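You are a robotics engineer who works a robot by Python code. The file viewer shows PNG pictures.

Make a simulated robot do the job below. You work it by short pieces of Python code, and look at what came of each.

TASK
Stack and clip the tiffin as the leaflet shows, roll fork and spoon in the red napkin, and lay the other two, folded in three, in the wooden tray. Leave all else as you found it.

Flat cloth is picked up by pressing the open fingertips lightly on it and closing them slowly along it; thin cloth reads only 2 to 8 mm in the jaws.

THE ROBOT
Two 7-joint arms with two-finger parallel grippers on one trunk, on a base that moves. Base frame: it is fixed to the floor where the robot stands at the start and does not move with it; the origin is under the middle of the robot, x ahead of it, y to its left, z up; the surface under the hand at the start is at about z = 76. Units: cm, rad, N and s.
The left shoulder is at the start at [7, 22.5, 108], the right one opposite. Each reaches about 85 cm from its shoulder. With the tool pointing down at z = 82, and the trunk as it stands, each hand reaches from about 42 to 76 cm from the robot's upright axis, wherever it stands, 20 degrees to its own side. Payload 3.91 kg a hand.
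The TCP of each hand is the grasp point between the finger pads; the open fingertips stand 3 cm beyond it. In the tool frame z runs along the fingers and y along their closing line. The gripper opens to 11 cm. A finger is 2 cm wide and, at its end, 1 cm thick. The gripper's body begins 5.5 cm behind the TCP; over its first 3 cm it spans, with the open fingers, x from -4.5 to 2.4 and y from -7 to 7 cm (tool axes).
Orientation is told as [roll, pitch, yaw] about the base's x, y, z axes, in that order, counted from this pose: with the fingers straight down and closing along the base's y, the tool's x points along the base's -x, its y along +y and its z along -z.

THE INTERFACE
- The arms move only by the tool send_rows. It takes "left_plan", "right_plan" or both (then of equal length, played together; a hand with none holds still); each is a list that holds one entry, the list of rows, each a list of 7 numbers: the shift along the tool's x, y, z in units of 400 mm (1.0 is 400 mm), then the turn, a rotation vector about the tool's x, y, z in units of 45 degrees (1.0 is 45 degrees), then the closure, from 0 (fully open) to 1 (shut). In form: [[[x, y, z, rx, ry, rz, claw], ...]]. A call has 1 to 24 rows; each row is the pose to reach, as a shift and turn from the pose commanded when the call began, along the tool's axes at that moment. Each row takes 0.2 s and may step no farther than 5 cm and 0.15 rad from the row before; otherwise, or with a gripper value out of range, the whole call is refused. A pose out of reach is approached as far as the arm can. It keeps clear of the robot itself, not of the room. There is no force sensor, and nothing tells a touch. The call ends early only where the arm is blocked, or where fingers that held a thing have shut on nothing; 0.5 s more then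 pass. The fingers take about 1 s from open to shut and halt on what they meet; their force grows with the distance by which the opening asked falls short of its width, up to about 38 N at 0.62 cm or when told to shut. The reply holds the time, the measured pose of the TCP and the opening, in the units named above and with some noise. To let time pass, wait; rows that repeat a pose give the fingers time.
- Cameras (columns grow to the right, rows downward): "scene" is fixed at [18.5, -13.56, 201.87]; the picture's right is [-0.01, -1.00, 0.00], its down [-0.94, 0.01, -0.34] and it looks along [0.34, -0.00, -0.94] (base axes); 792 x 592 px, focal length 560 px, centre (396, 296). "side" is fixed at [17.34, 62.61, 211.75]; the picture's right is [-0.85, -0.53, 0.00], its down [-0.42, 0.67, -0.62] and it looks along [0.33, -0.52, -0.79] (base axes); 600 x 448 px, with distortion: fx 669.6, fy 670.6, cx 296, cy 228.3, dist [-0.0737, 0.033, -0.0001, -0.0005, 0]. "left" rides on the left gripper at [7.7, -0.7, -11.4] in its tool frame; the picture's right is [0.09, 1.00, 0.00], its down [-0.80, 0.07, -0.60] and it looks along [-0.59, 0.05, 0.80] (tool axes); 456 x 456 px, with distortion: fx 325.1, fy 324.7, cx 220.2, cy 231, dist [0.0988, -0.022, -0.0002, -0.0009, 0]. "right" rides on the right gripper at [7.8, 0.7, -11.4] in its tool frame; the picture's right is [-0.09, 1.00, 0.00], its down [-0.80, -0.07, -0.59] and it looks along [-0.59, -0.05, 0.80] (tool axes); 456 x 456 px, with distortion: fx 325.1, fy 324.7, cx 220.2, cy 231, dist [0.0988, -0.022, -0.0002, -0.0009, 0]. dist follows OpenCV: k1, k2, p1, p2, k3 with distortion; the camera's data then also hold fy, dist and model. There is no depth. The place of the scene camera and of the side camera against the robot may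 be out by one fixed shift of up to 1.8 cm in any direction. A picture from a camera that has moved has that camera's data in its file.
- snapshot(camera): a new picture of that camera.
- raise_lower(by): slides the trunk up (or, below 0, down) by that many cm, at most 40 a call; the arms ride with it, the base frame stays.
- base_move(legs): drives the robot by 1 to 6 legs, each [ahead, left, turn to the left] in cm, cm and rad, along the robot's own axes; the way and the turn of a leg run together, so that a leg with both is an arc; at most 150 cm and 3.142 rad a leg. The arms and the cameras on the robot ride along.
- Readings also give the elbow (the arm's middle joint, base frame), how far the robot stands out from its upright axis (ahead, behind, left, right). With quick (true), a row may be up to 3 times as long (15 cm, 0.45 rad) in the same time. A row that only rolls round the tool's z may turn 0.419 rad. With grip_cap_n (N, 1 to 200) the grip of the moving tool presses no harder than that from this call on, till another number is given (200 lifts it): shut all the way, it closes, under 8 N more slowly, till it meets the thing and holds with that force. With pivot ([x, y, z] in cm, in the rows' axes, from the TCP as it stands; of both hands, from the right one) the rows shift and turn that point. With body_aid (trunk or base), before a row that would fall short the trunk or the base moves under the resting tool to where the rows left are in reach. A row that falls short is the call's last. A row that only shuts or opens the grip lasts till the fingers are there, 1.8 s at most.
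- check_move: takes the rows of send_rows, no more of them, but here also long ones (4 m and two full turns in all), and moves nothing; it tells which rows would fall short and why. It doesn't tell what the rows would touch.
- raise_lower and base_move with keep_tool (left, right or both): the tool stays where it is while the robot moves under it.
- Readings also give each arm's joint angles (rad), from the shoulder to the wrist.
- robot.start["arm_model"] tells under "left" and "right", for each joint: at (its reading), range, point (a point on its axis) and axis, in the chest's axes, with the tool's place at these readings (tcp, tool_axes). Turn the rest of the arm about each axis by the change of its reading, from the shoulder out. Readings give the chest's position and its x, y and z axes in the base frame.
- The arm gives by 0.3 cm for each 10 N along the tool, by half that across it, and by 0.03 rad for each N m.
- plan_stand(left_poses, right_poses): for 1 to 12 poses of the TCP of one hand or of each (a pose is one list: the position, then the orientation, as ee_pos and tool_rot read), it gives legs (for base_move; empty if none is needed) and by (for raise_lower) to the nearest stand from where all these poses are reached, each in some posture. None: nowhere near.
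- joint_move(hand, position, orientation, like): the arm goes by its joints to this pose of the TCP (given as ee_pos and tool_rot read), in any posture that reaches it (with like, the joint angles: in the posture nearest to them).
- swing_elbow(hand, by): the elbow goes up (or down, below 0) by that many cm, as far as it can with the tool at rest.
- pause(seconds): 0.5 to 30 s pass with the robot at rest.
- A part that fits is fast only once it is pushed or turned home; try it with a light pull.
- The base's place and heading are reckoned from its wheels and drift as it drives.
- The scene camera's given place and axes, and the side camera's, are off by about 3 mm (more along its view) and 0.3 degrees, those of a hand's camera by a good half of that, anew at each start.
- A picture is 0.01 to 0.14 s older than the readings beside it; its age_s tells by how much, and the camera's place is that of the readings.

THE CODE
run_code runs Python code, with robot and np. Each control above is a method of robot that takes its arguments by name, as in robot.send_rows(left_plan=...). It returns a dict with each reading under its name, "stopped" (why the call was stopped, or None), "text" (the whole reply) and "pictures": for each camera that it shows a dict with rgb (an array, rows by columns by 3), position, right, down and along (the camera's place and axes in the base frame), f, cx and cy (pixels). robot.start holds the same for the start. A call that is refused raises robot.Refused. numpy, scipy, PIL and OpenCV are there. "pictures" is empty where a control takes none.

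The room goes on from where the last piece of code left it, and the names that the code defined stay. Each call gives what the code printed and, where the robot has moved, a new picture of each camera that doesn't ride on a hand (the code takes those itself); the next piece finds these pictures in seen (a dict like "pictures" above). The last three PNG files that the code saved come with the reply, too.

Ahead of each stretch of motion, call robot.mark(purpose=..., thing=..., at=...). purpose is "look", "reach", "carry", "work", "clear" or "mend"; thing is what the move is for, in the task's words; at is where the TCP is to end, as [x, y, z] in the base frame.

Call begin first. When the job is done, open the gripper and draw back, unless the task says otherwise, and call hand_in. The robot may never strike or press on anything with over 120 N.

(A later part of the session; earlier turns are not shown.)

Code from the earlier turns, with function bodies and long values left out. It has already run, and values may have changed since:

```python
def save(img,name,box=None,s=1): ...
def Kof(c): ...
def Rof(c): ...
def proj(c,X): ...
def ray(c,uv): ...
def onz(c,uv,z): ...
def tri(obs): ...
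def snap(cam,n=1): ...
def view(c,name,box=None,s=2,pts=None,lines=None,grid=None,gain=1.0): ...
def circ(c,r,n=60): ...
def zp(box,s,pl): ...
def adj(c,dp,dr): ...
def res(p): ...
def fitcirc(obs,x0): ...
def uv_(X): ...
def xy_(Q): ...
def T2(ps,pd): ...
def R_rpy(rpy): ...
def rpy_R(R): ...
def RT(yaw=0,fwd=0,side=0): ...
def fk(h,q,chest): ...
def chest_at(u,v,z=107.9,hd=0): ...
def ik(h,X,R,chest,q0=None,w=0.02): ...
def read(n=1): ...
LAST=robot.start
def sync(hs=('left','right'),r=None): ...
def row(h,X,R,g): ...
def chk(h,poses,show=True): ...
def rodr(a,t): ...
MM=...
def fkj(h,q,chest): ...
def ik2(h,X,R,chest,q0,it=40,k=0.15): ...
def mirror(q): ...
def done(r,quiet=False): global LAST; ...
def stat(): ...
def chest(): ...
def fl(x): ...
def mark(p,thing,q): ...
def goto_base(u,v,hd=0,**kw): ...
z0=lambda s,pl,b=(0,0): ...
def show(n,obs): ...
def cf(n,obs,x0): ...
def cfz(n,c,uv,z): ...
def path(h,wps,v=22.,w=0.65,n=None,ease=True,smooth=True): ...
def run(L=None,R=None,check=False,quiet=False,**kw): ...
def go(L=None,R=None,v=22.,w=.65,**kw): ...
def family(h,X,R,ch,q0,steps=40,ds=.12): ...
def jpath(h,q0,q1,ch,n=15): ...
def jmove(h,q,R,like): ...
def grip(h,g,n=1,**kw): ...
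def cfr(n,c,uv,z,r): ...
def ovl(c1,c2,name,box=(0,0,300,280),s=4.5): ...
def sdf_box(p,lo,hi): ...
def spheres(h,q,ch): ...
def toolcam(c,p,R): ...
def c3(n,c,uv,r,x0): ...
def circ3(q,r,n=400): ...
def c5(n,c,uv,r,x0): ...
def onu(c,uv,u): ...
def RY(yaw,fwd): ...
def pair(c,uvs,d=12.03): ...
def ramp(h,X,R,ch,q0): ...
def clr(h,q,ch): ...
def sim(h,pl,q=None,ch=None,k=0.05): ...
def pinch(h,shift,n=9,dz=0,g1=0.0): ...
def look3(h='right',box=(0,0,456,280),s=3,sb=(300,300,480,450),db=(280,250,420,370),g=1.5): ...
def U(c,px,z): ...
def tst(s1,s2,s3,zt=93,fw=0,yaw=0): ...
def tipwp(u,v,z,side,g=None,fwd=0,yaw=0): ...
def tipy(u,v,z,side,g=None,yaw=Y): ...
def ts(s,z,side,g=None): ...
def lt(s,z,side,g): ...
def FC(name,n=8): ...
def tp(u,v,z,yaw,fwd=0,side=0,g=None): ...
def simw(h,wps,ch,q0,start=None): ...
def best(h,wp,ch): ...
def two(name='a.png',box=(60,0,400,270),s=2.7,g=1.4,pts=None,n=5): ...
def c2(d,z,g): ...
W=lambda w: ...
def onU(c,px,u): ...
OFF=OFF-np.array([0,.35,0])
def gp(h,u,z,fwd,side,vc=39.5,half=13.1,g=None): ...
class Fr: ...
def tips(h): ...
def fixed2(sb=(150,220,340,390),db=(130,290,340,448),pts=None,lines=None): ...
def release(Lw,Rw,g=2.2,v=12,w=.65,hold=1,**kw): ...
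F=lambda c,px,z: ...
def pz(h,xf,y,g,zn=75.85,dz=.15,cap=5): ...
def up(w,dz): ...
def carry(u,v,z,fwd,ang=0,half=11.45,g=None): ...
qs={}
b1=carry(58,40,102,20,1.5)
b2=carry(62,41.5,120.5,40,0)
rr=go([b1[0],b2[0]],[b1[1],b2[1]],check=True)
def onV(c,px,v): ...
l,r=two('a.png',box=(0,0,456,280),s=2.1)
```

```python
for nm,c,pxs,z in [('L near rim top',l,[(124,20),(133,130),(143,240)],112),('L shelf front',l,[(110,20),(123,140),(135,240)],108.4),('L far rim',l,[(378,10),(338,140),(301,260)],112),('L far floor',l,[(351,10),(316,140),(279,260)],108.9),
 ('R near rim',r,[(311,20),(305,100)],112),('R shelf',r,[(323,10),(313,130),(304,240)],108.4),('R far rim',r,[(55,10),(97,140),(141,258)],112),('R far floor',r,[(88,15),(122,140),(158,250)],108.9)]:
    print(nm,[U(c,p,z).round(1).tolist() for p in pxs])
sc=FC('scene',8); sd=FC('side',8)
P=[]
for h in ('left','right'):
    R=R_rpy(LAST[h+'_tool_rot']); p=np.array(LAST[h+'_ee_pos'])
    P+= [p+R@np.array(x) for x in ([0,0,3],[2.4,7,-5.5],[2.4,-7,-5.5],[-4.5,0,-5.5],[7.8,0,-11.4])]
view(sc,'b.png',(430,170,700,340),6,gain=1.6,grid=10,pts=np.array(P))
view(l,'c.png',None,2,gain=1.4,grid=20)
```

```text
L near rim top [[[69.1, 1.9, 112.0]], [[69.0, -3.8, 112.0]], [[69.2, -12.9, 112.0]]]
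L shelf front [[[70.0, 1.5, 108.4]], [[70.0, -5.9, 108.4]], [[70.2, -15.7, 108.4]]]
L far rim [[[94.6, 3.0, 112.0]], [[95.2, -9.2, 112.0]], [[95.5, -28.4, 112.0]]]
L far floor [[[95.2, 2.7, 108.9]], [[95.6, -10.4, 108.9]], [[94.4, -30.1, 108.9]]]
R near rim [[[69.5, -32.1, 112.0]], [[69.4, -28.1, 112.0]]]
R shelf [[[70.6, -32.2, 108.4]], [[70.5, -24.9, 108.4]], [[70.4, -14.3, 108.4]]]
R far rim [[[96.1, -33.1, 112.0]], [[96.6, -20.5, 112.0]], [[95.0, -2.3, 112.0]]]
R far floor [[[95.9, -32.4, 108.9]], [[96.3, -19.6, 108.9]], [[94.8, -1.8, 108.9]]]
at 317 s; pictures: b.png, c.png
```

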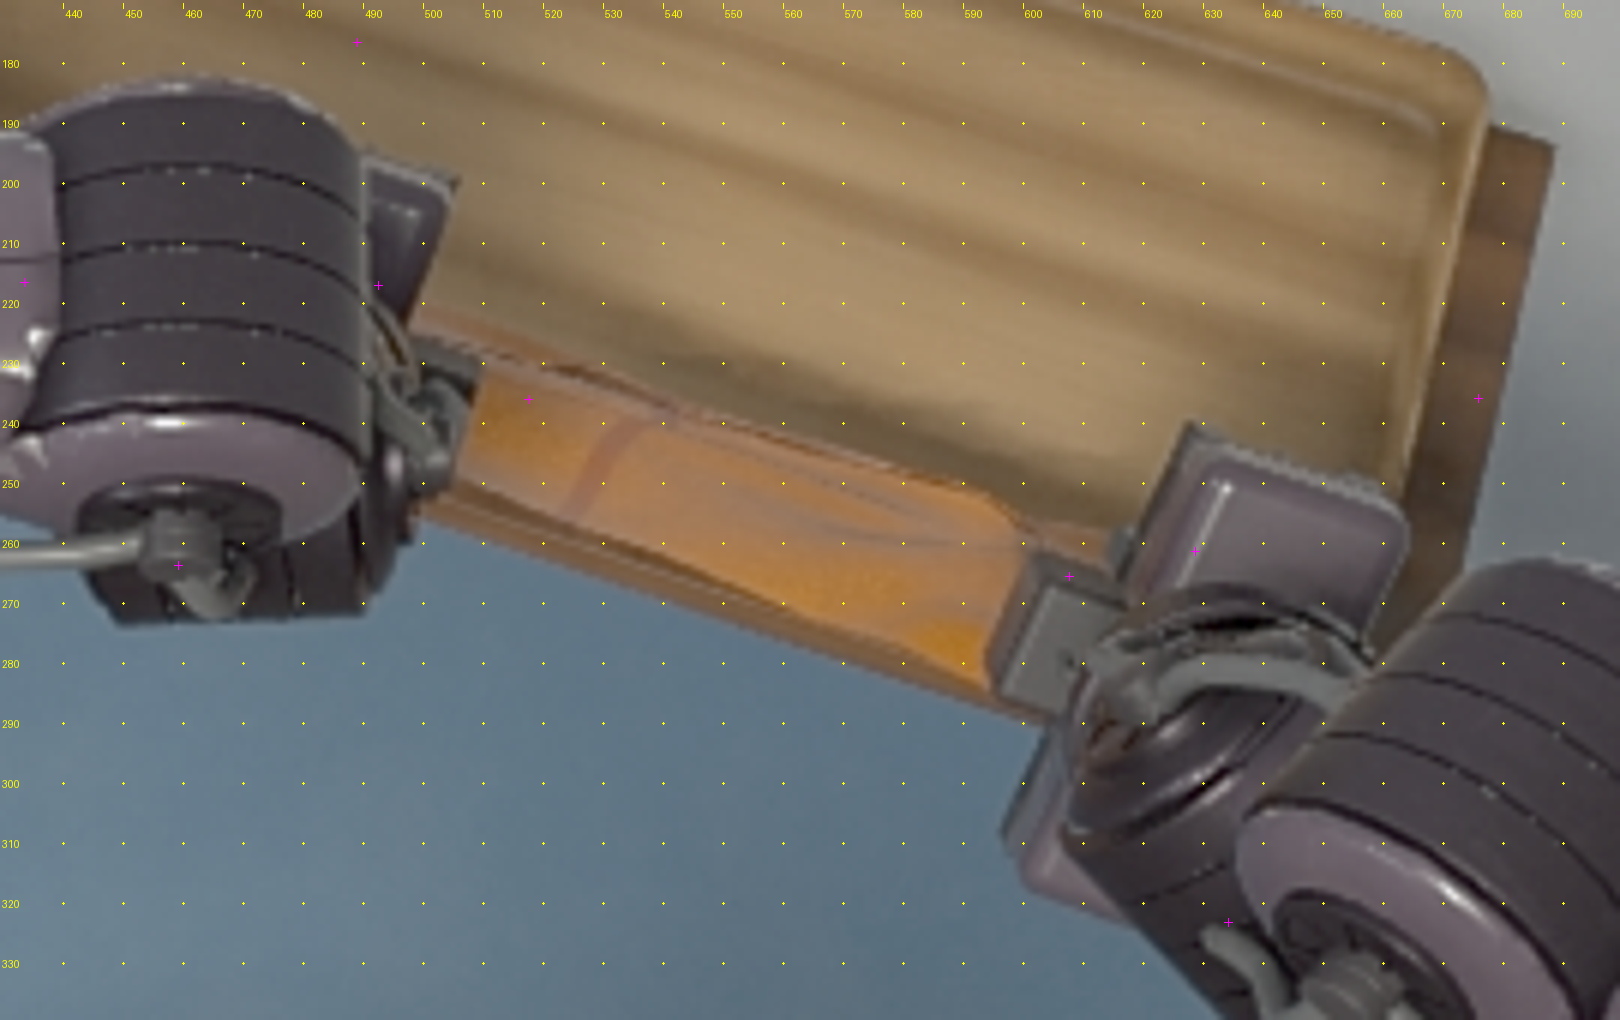

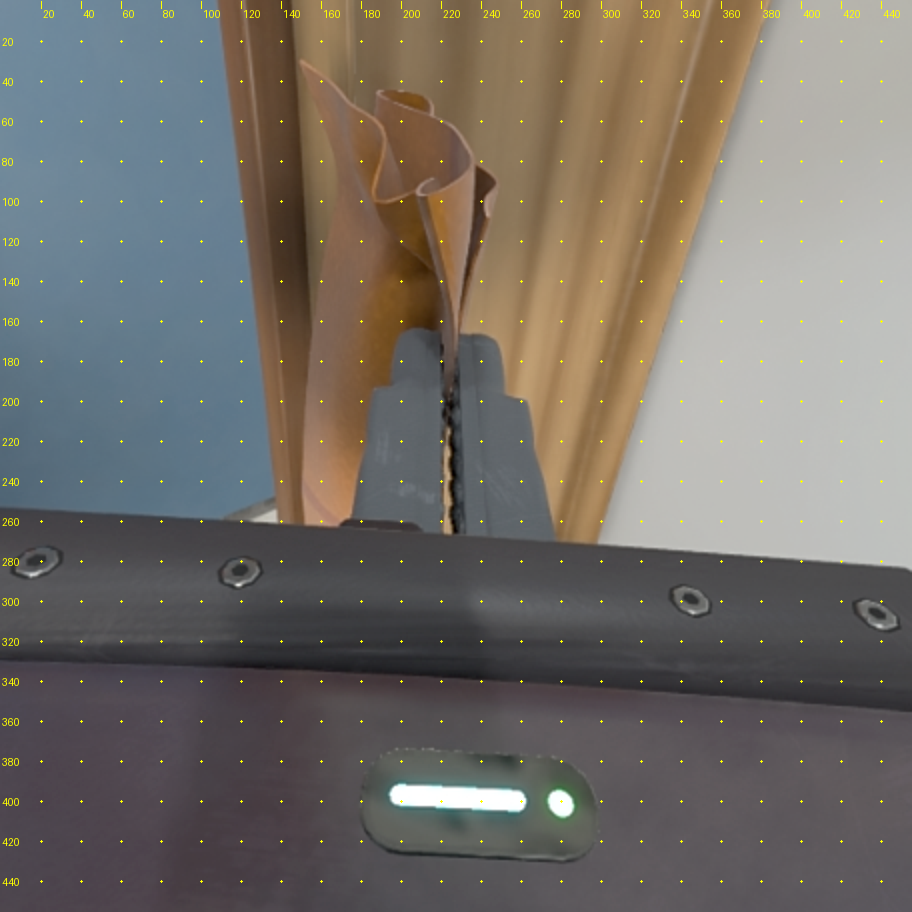

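```python
print(OFF)
view(sc,'a.png',(160,180,260,280),9,gain=1.6,grid=10,pts=np.array([LAST['left_elbow']]))
view(sd,'b.png',(275,125,375,235),9,gain=1.6,grid=10,pts=np.array([LAST['left_elbow']]))
view(r,'c.png',(200,0,456,270),4,gain=1.6,grid=20)
```

```text
[-0.55  1.4   0.  ]
at 317 s; pictures: a.png, b.png, c.png
```

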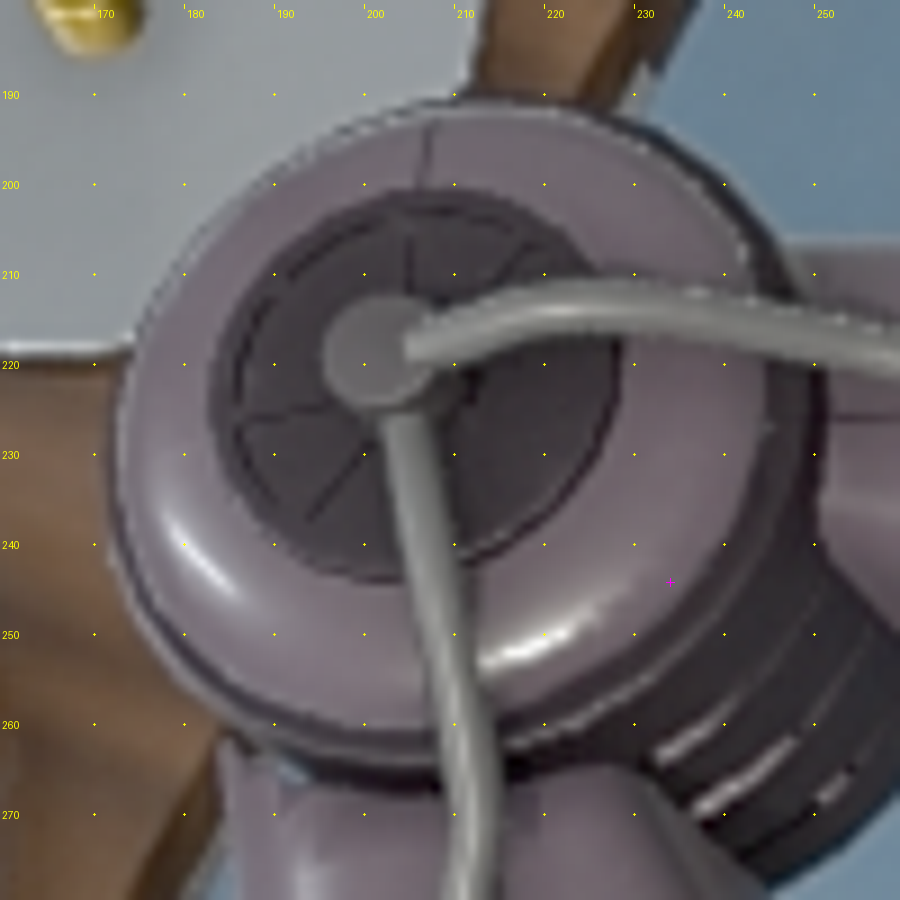

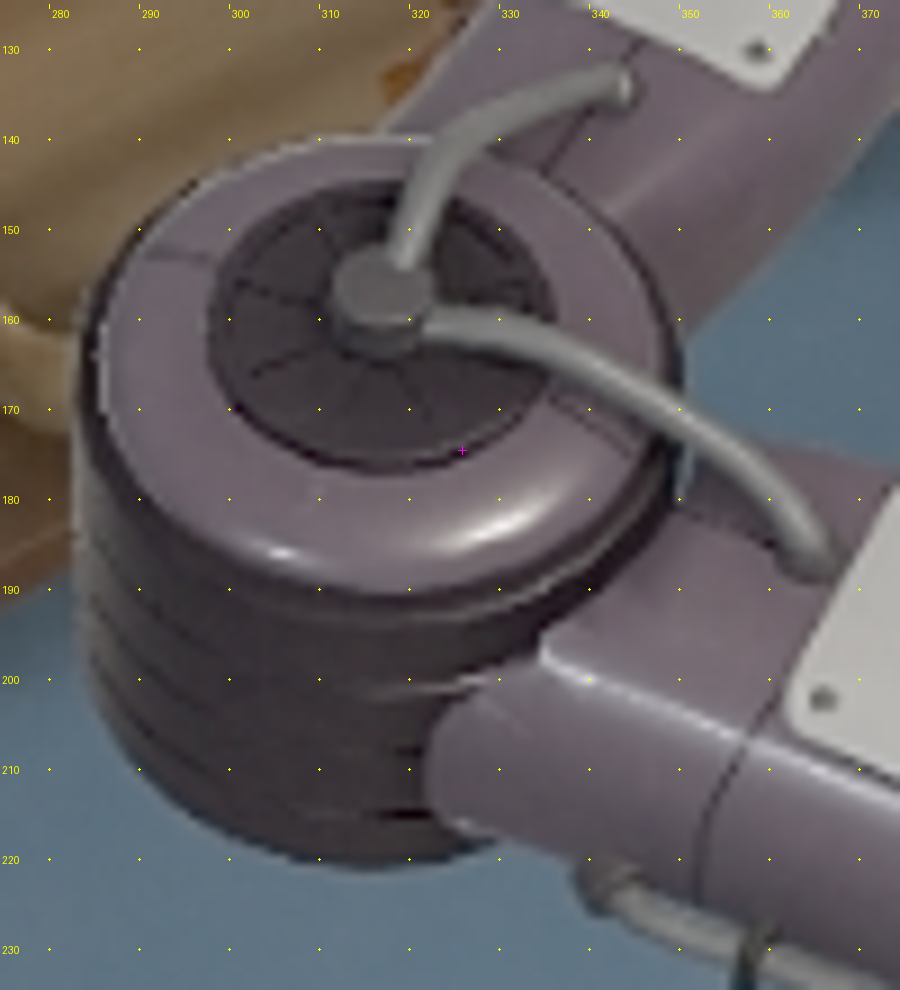

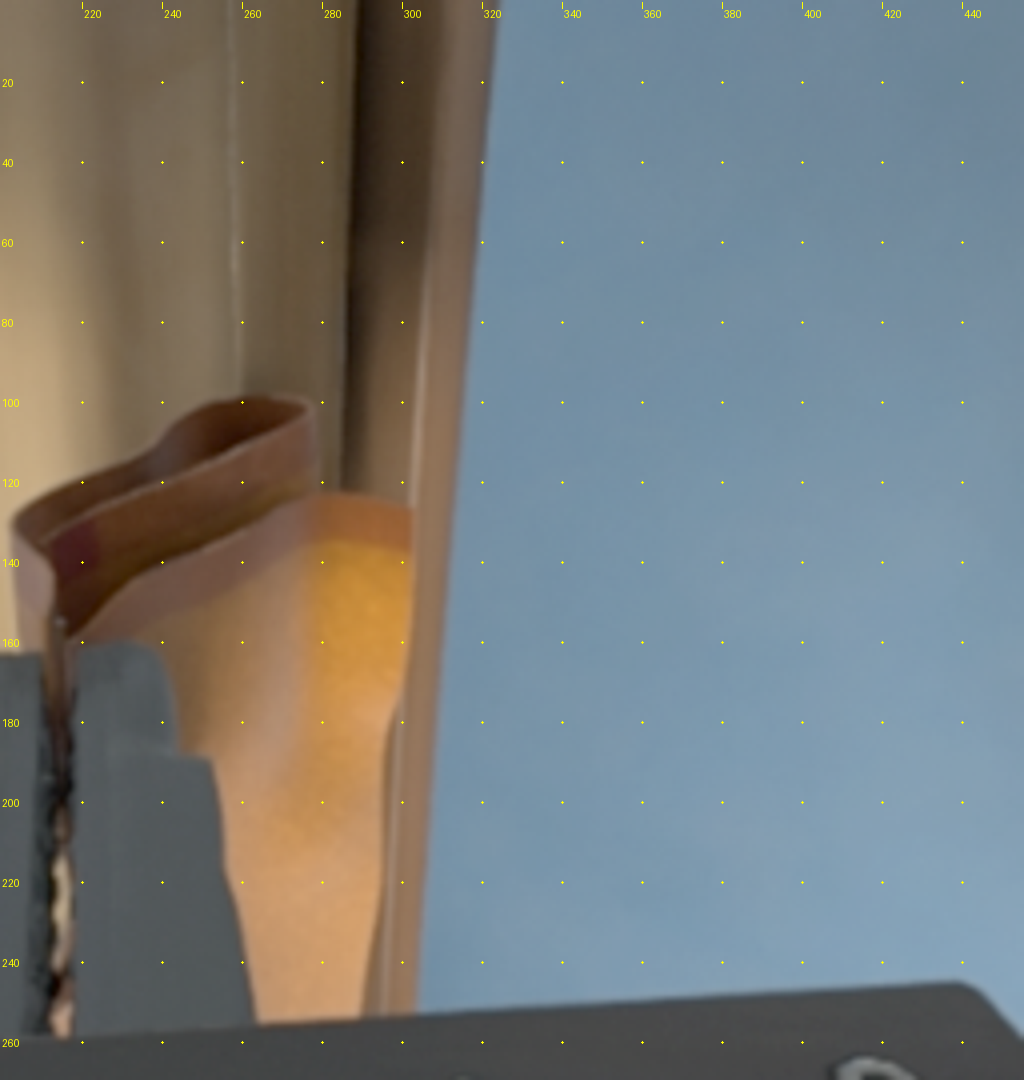

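```python
def axes_(h):
    m=MM[h]; ch=chest(); q=LAST[h+'_joint angles']; t,R=ch[0].copy(),ch[1]; P_=[];A=[]
    for i in range(7):
        P_.append(R@m['pt'][i]+t); A.append(R@m['ax'][i])
        Ri=rodr(m['ax'][i],q[i]-m['at'][i]); t=R@(m['pt'][i]-Ri@m['pt'][i])+t; R=R@Ri
    return np.array(P_),np.array(A)
X,e=tri([(sc,(201.7,218.5)),(sd,(317,156.3))]); P_,A=axes_('left')
s=(X-P_[3])@A[3]; foot=P_[3]+s*A[3]
print(uv_(X),e,'axis',uv_(A[3]),'s',s,'reckoned',uv_(foot),'delta',uv_(foot-X), uv_(P_[3]),uv_(LAST['left_elbow']))
for nm,c,pxs,z in [('R near rim top',r,[(256.5,10),(259,90)],112),('R tray foot',r,[(289,10),(285,110)],108.4),('R shelf top edge',r,[(309,20),(304,100),(296,240)],108.4),('R shelf bottom',r,[(323,10),(304,240)],106),('L rim top',l,[(173,10),(176,40)],112),('L foot',l,[(146,10),(153,140)],108.4),('L top edge',l,[(124,20),(133,130)],108.4)]:
    print(nm,[U(c,p,z).round(1).tolist() for p in pxs])
```

```text
[ 42.09  26.09 147.44] [array([0., 1.]), array([-0.6, -0.5])] axis [ 0.09 -0.07 -0.99] s -5.721372905116077 reckoned [ 42.15  24.8  147.54] delta [ 0.06 -1.29  0.1 ] [ 42.69  24.38 141.86] [ 42.44  23.94 142.  ]
R near rim top [[[73.0, -32.7, 112.0]], [[72.9, -28.4, 112.0]]]
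R tray foot [[[73.0, -32.3, 108.4]], [[72.9, -26.1, 108.4]]]
R shelf top edge [[[71.5, -31.7, 108.4]], [[71.4, -27.0, 108.4]], [[71.2, -13.9, 108.4]]]
R shelf bottom [[[71.8, -32.0, 106.0]], [[71.5, -12.2, 106.0]]]
L rim top [[[72.1, 2.5, 112.0]], [[72.3, 1.1, 112.0]]]
L foot [[[72.5, 2.1, 108.4]], [[72.5, -6.4, 108.4]]]
L top edge [[[70.9, 1.5, 108.4]], [[70.8, -5.3, 108.4]]]
at 317 s; pictures: none, as the robot has not moved
```

```python
VC=-12.85
w1=carry(84,VC,121,48,1.2); w2=carry(91,VC,119.5,55,1.2); w3=carry(92.3,VC,117.3,58,1.2)
rr=go([w1[0],w2[0],w3[0]],[w1[1],w2[1],w3[1]],check=True)
if 'every row is in reach' in rr['text']:
    mark('carry','orange napkin',w3[0][0])
    go([w1[0],w2[0],w3[0]],[w1[1],w2[1],w3[1]],v=18)
    l,r=two('a.png'); sc=FC('scene',8); sd=FC('side',8); view(sc,'c.png',(420,90,700,300),5,gain=1.5,grid=10); view(sd,'b.png',(230,10,460,190),6,gain=1.5,grid=10)
```

```text
7 rows: every row is in reach
left uv [ 89.65  -1.61 118.8 ] z [ 0.85  0.02 -0.53] x [-0.02  1.    0.  ] open 0.23 q [ 1.53  0.33 -1.73  1.01 -0.55 -0.55  0.47] elb [ 45.04  17.44 138.9 ]
right uv [ 90.13 -24.58 118.8 ] z [ 0.85  0.02 -0.53] x [ 0.02 -1.   -0.  ] open 0.26 q [ 1.54  0.33 -1.77  0.99 -0.51 -0.48  0.46] elb [ 44.91 -43.47 139.2 ]
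base [  8.83 -12.92] hd -0.2 chest z 140.41 t 319.7
 err left [ 0.13 -0.16 -0.09] [0.28 0.14 0.07]
 err right [ 0.13 -0.23 -0.09] [ 0.17  0.08 -0.08]
at 320 s; pictures: scene, side, a.png, c.png, b.png
```

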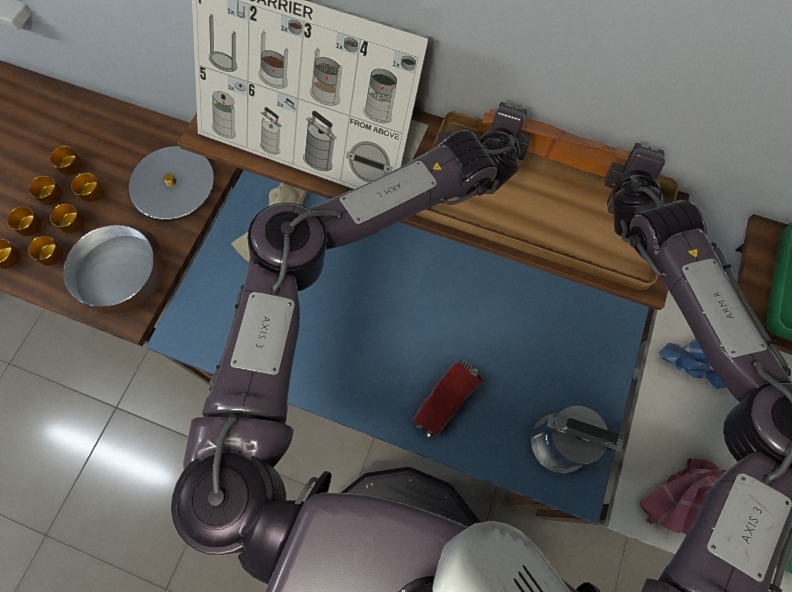

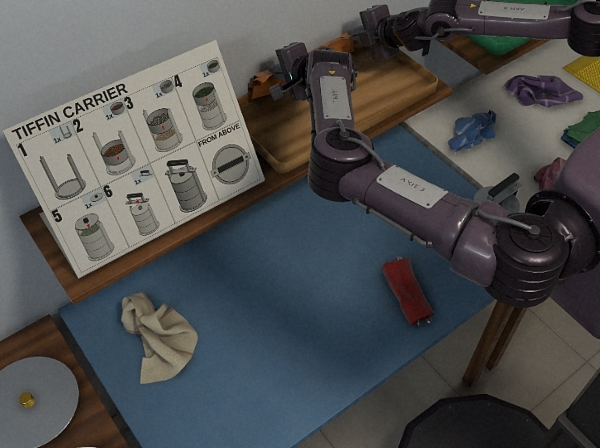

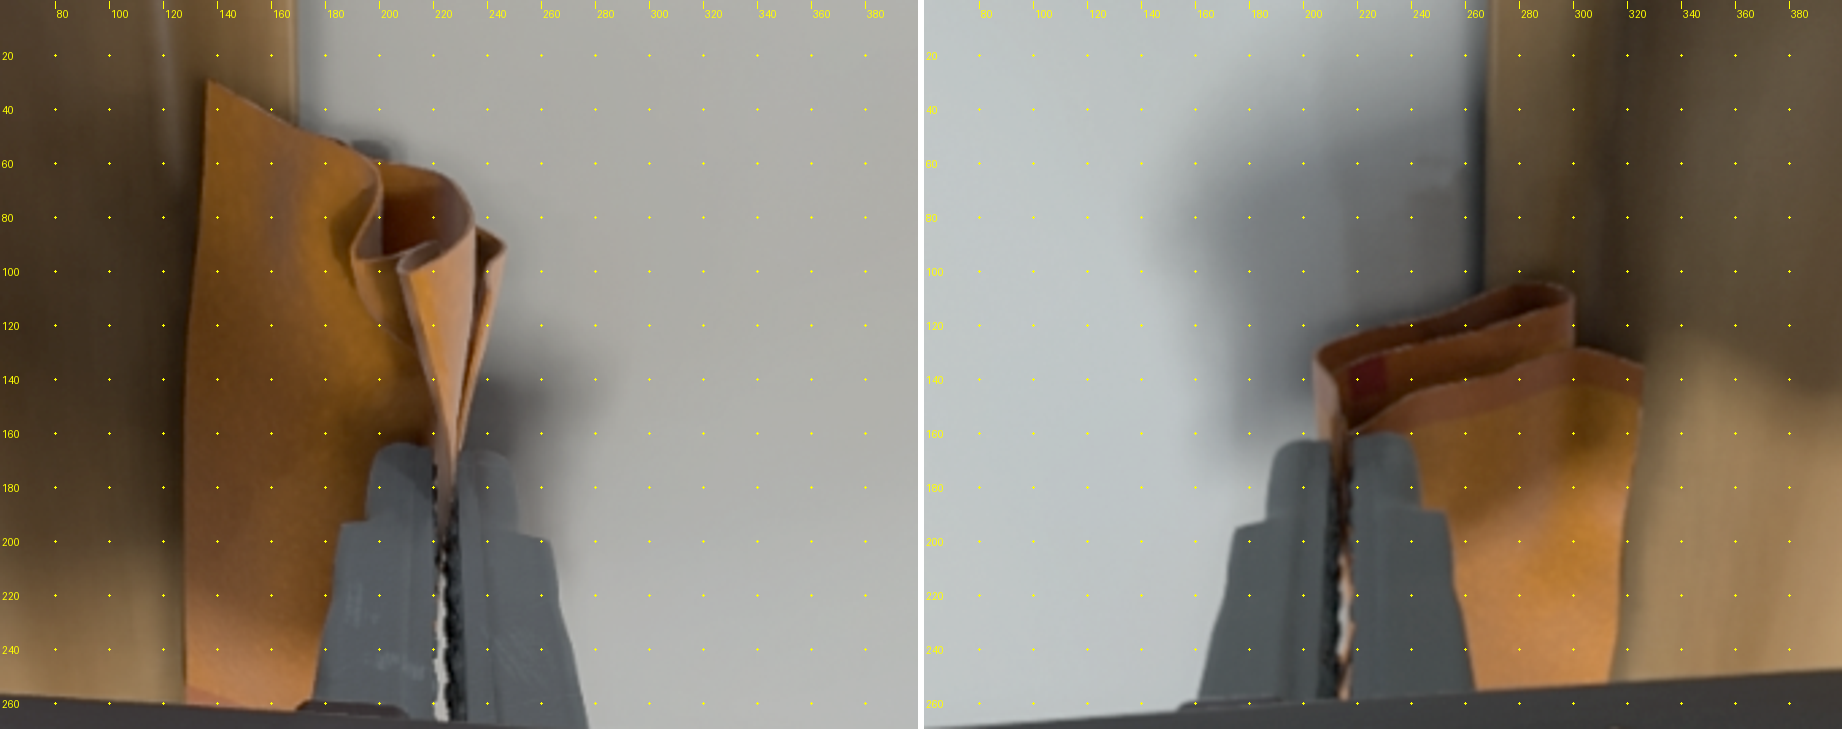

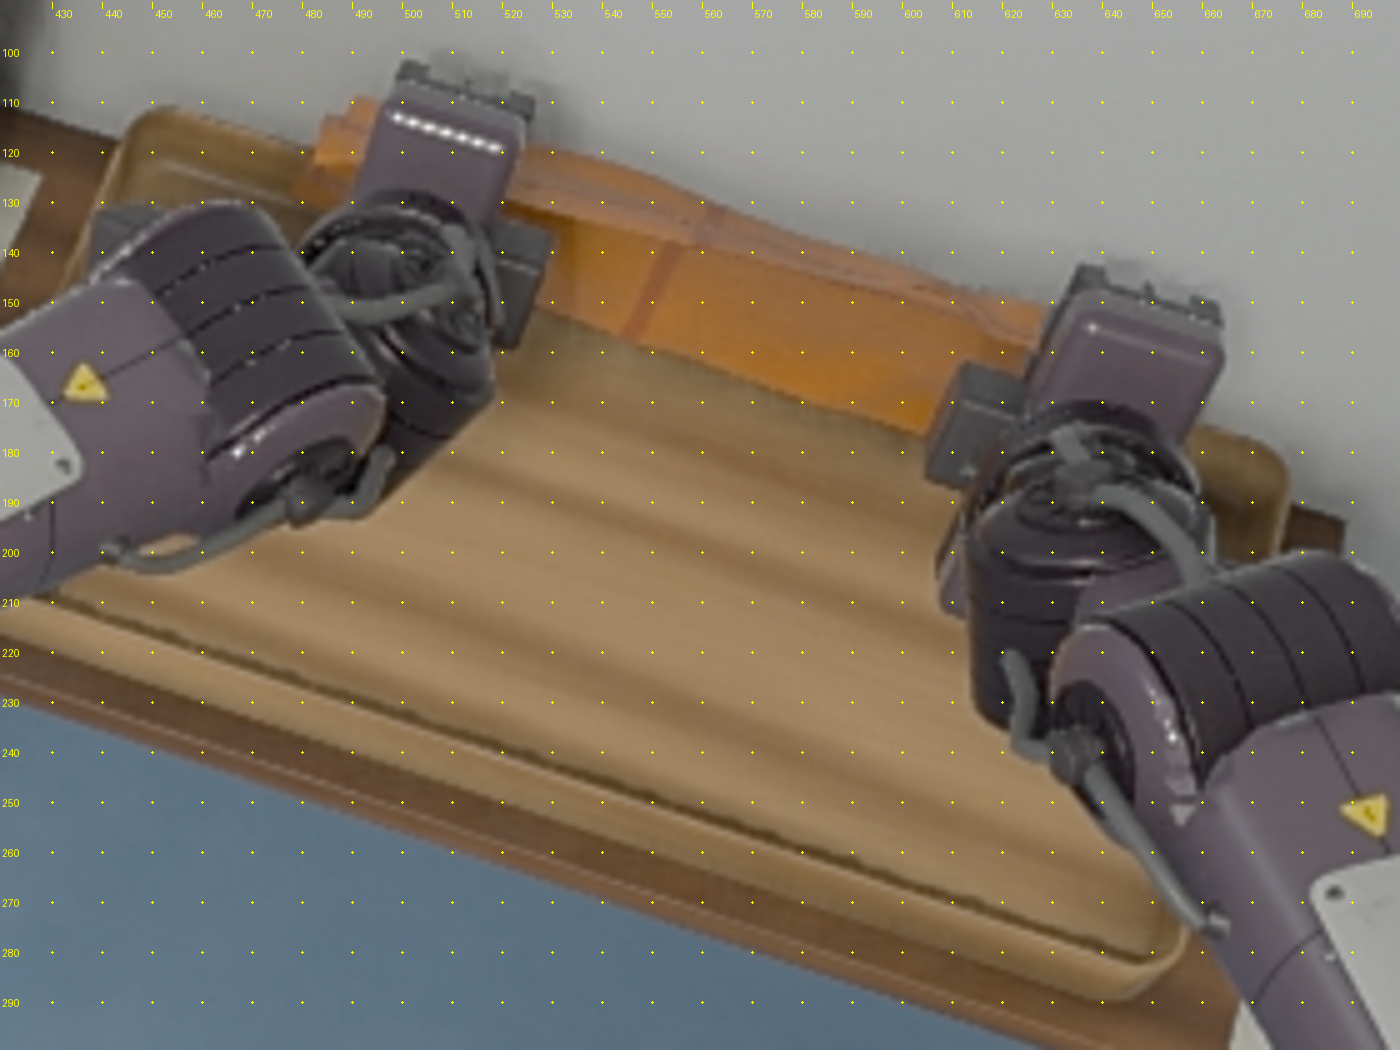

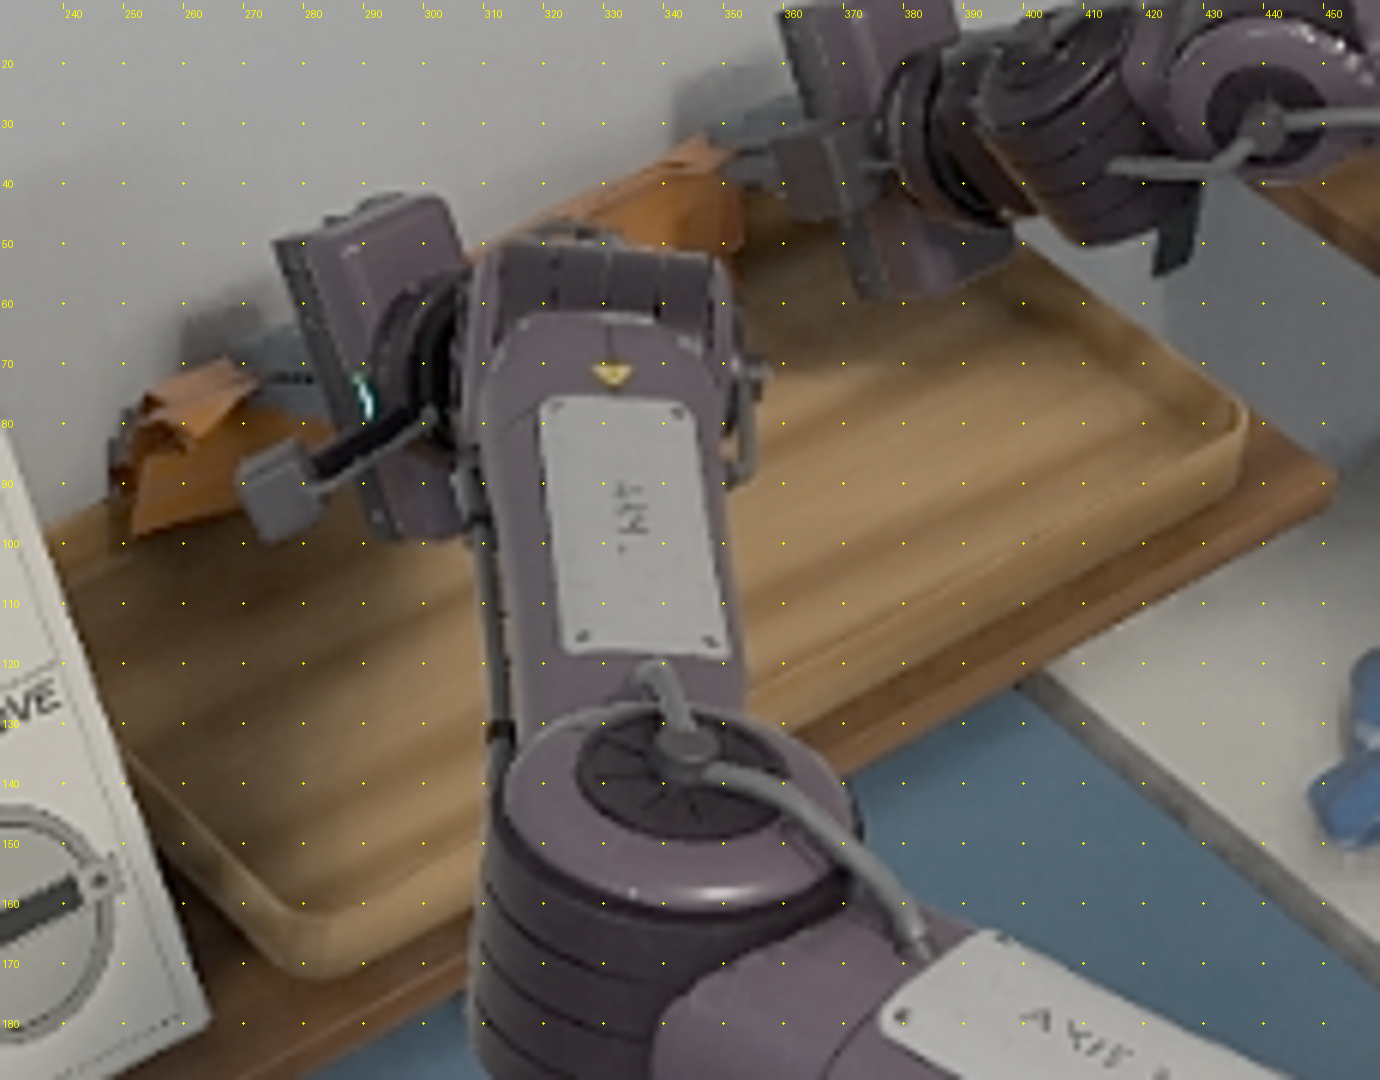

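```python
def uz_line(c,px):
    o=uv_(c['position']); d=uv_(ray(c,np.array(px,float))[0]); return o,d
# earlier view: camera at u=?,z=?; points found then
def isect(p1,o1,c,px):
    o,d=uz_line(c,px); A=np.array([[p1[0]-o1[0],-d[0]],[p1[2]-o1[2],-d[2]]]); t=np.linalg.solve(A,[o[0]-o1[0],o[2]-o1[2]]); return (o+t[1]*d).round(2)
o1=np.array([67.2,0,122.9])-11.4*np.array([.643,0,-.766])
oL=o1+0.7*np.array([-.766,0,-.643]); oR=o1+0.7*np.array([-.766,0,-.643])
print('L rim',isect([94.6,3,112],oL,l,(169,20)),'L floor',isect([95.2,2.7,108.9],oL,l,(120,20)))
print('R rim',isect([96.1,-33,112],oR,r,(267.5,20)))
print(uv_(l['position']),uv_(r['position']),oL)
X,e=tri([(l,(136,29)),(sd,(251.7,98.5))]); print('near layer corner',uv_(X),e)
X,e=tri([(l,(208,99)),(sd,(258,81))]); print('ridge end',uv_(X),e)
for px in [(300,110),(280,104),(203,130),(326,135)]: print('R',onV(r,px,-26.8).round(1))
for px in [(185,53),(222,65),(247,90)]: print('L',onV(l,px,3.2).round(1))
```

```text
L rim [ 95.15   4.54 111.7 ] L floor [ 93.61   4.29 109.89]
R rim [ 95.21 -30.52 112.46]
[ 79.45   5.88 124.39] [ 80.22 -32.53 124.37] [ 59.33   0.   131.18]
near layer corner [ 92.59   4.21 111.32] [array([-9.2, -2.2]), array([-0.6, -1.7])]
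ridge end [ 91.35   2.72 116.42] [array([-6.5, -8. ]), array([ 0.7, -1.7])]
R [ 92.9 -26.8 112.1]
R [ 94.4 -26.8 112.2]
R [ 94.1 -26.8 117.2]
R [ 89.7 -26.8 113.6]
L [ 95.7   3.2 112.4]
L [ 94.7   3.2 115.3]
L [ 91.1   3.2 118.6]
at 320 s; pictures: none, as the robot has not moved
```

```python
ws=[carry(91.6,VC,115.8,58,1.2),carry(91.0,VC,114.0,56,1.2),carry(89.3,VC,112.3,50,1.2),carry(87,VC,111.1,42,1.2),carry(84.8,VC,110.6,35,1.2)]
rr=go([w[0] for w in ws],[w[1] for w in ws],check=True)
if 'every row is in reach' in rr['text']:
    mark('carry','orange napkin',ws[-1][0][0])
    go([w[0] for w in ws],[w[1] for w in ws],v=8,w=.4)
    l,r=two('a.png',g=1.7); sc=FC('scene',8); sd=FC('side',8); view(sc,'c.png',(420,90,700,300),5,gain=1.5,grid=10); view(sd,'b.png',(230,10,460,190),6,gain=1.5,grid=10)
```

```text
5 rows: every row is in reach
left uv [ 82.93  -1.6  112.94] z [ 0.57  0.01 -0.82] x [-0.02  1.    0.  ] open 0.23 q [ 1.49  0.31 -1.61  0.98 -0.97 -0.4   0.58] elb [ 45.11  16.71 138.2 ]
right uv [ 83.45 -24.46 113.05] z [ 0.58  0.01 -0.82] x [ 0.02 -1.   -0.  ] open 0.26 q [ 1.51  0.3  -1.64  0.96 -0.94 -0.35  0.54] elb [ 45.12 -42.64 138.6 ]
base [  8.83 -12.92] hd -0.2 chest z 140.5 t 321.7
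 err left [ 0.09 -0.17 -0.12] [ 0.11 -0.01 -0.16]
 err right [ 0.13 -0.13 -0.01] [ 0.23 -0.17 -0.08]
at 322 s; pictures: scene, side, a.png, c.png, b.png
```

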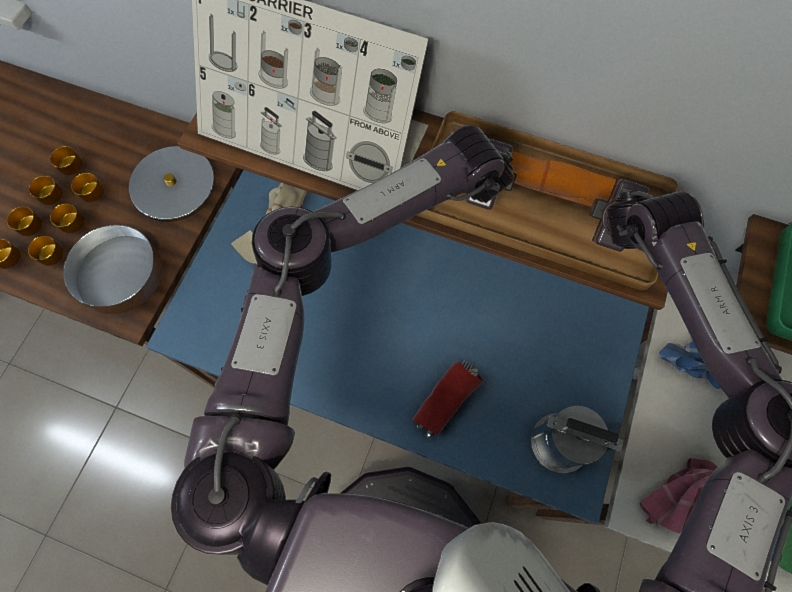

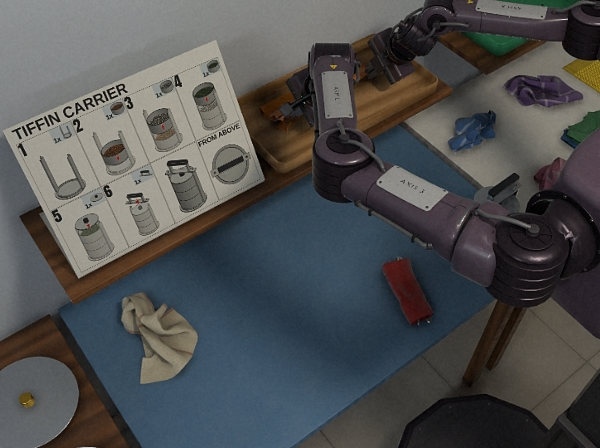

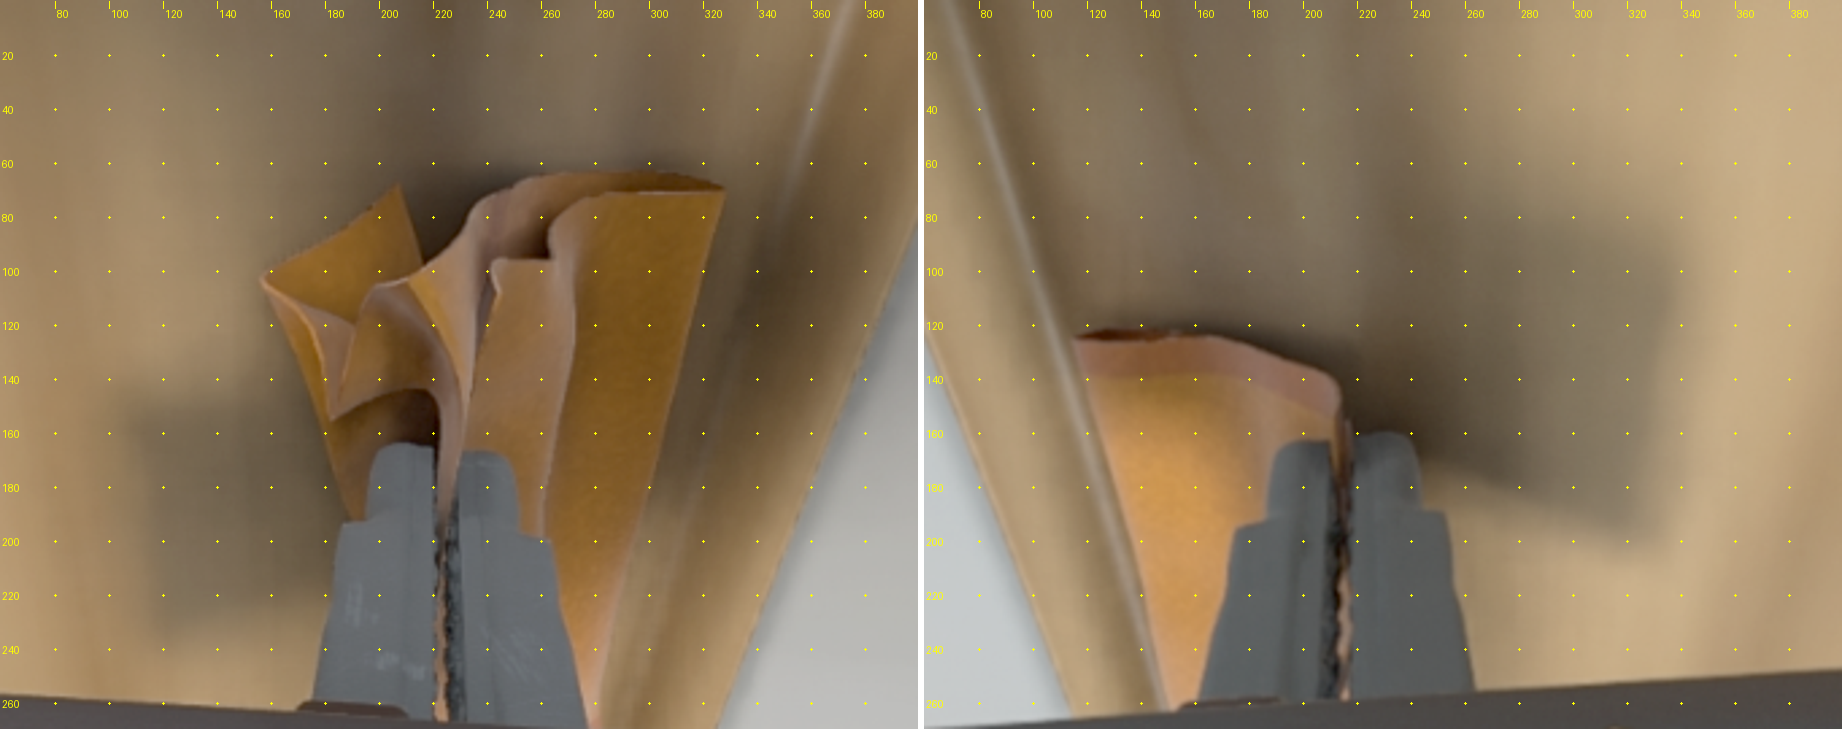

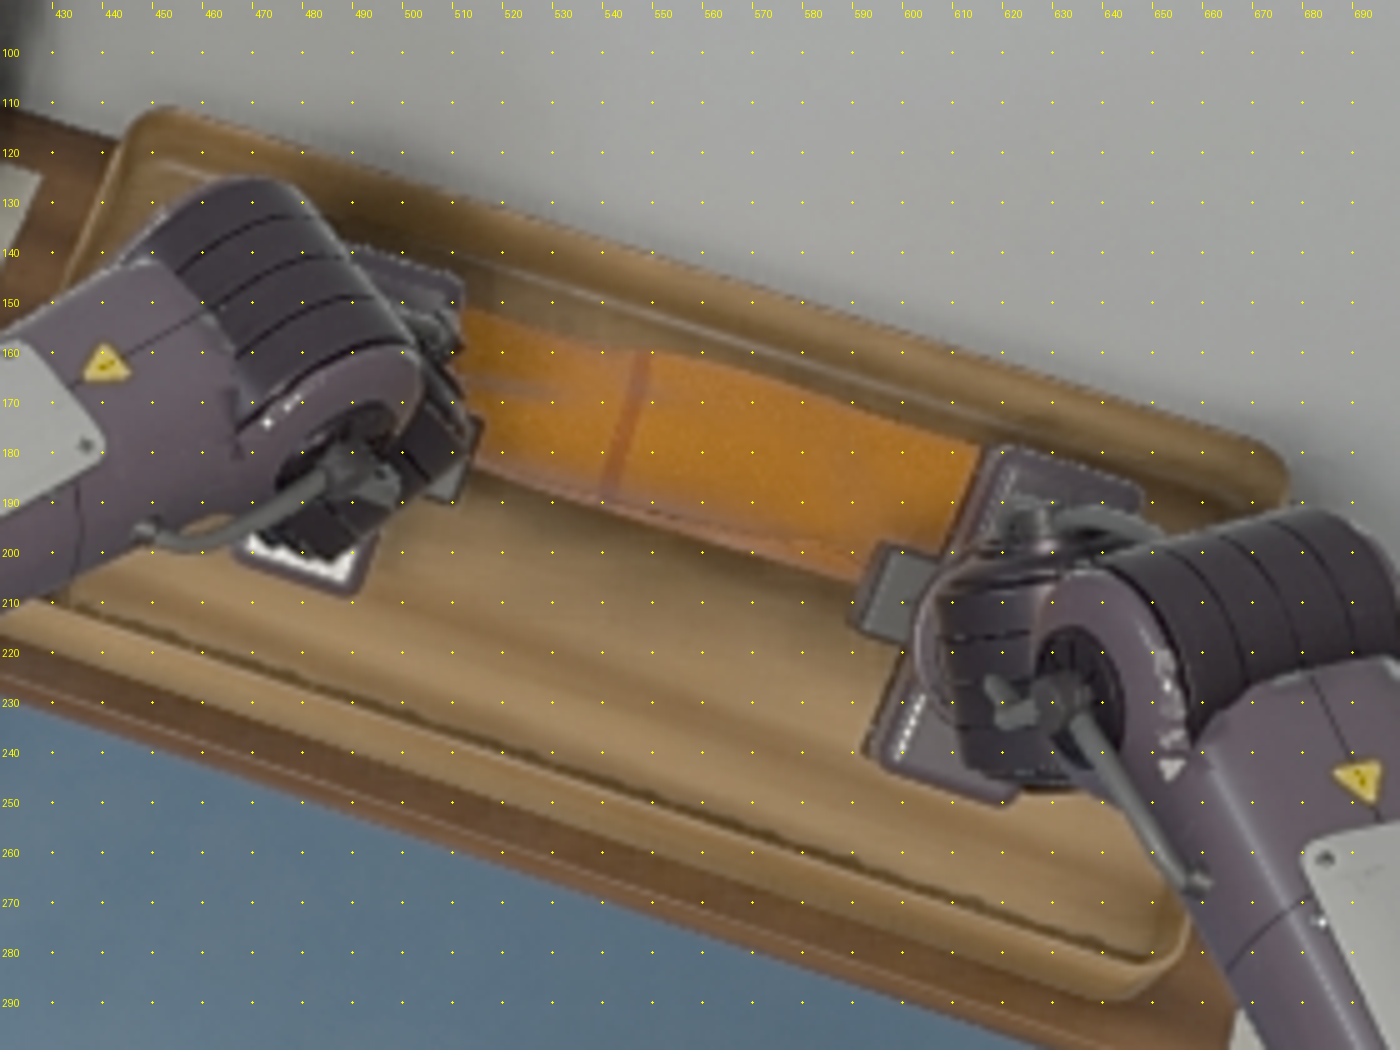

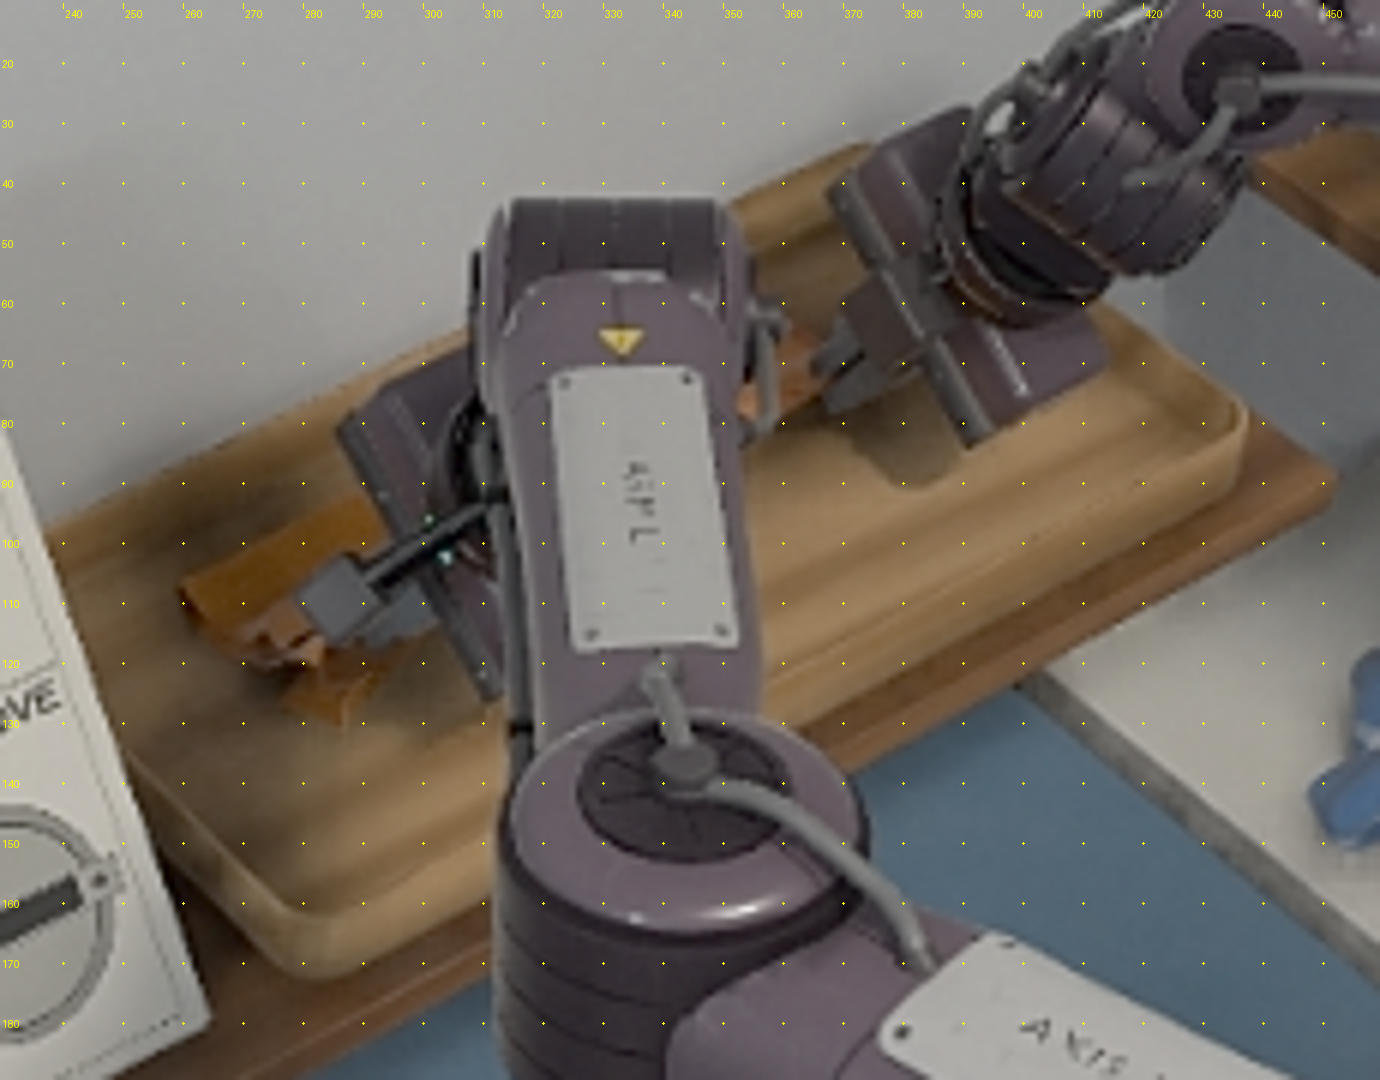

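```python
for nm,c,px,z in [('corner',l,(207,67),109.3),('fold',l,(157,102),109.6),('fold',l,(190,192),109.6),('apex',l,(328,69),109.7),('apex',l,(285,240),109.7),('apexR',r,(115,125),109.7),('apexR',r,(147,250),109.7)]: print(nm,U(c,px,z).round(1))
ws=[carry(81.5,VC,110.6,35,1.2),carry(78.9,VC,110.5,36,1.2)]
rr=go([w[0] for w in ws],[w[1] for w in ws],check=True)
if 'every row is in reach' in rr['text']:
    mark('carry','orange napkin',ws[-1][0][0])
    go([w[0] for w in ws],[w[1] for w in ws],v=8,w=.4)
    l,r=two('a.png',g=1.7); sc=FC('scene',8); sd=FC('side',8); view(sc,'c.png',(420,90,700,300),5,gain=1.5,grid=10); view(sd,'b.png',(230,10,460,190),6,gain=1.5,grid=10)
```

```text
corner [[ 84.3   3.4 109.3]]
fold [[ 81.8   2.3 109.6]]
fold [[ 83.6  -2.2 109.6]]
apex [[ 91.7   3.2 109.7]]
apex [[ 92.1  -8.3 109.7]]
apexR [[ 93.7 -25.7 109.7]]
apexR [[ 94.  -15.5 109.7]]
3 rows: every row is in reach
left uv [ 77.03  -1.55 112.82] z [ 0.58  0.01 -0.81] x [-0.02  1.    0.  ] open 0.23 q [ 1.49  0.47 -1.62  1.33 -1.03 -0.52  0.75] elb [ 43.66  21.3  138.2 ]
right uv [ 77.49 -24.55 112.84] z [ 0.59  0.02 -0.81] x [ 0.02 -1.   -0.  ] open 0.26 q [ 1.51  0.47 -1.65  1.32 -0.98 -0.47  0.71] elb [ 43.44 -47.46 138.7 ]
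base [  8.83 -12.92] hd -0.2 chest z 140.46 t 323.2
 err left [ 0.13 -0.11 -0.11] [ 0.23  0.19 -0.16]
 err right [ 0.11 -0.22 -0.09] [ 0.28  0.14 -0.02]
at 323 s; pictures: scene, side, a.png, c.png, b.png
```

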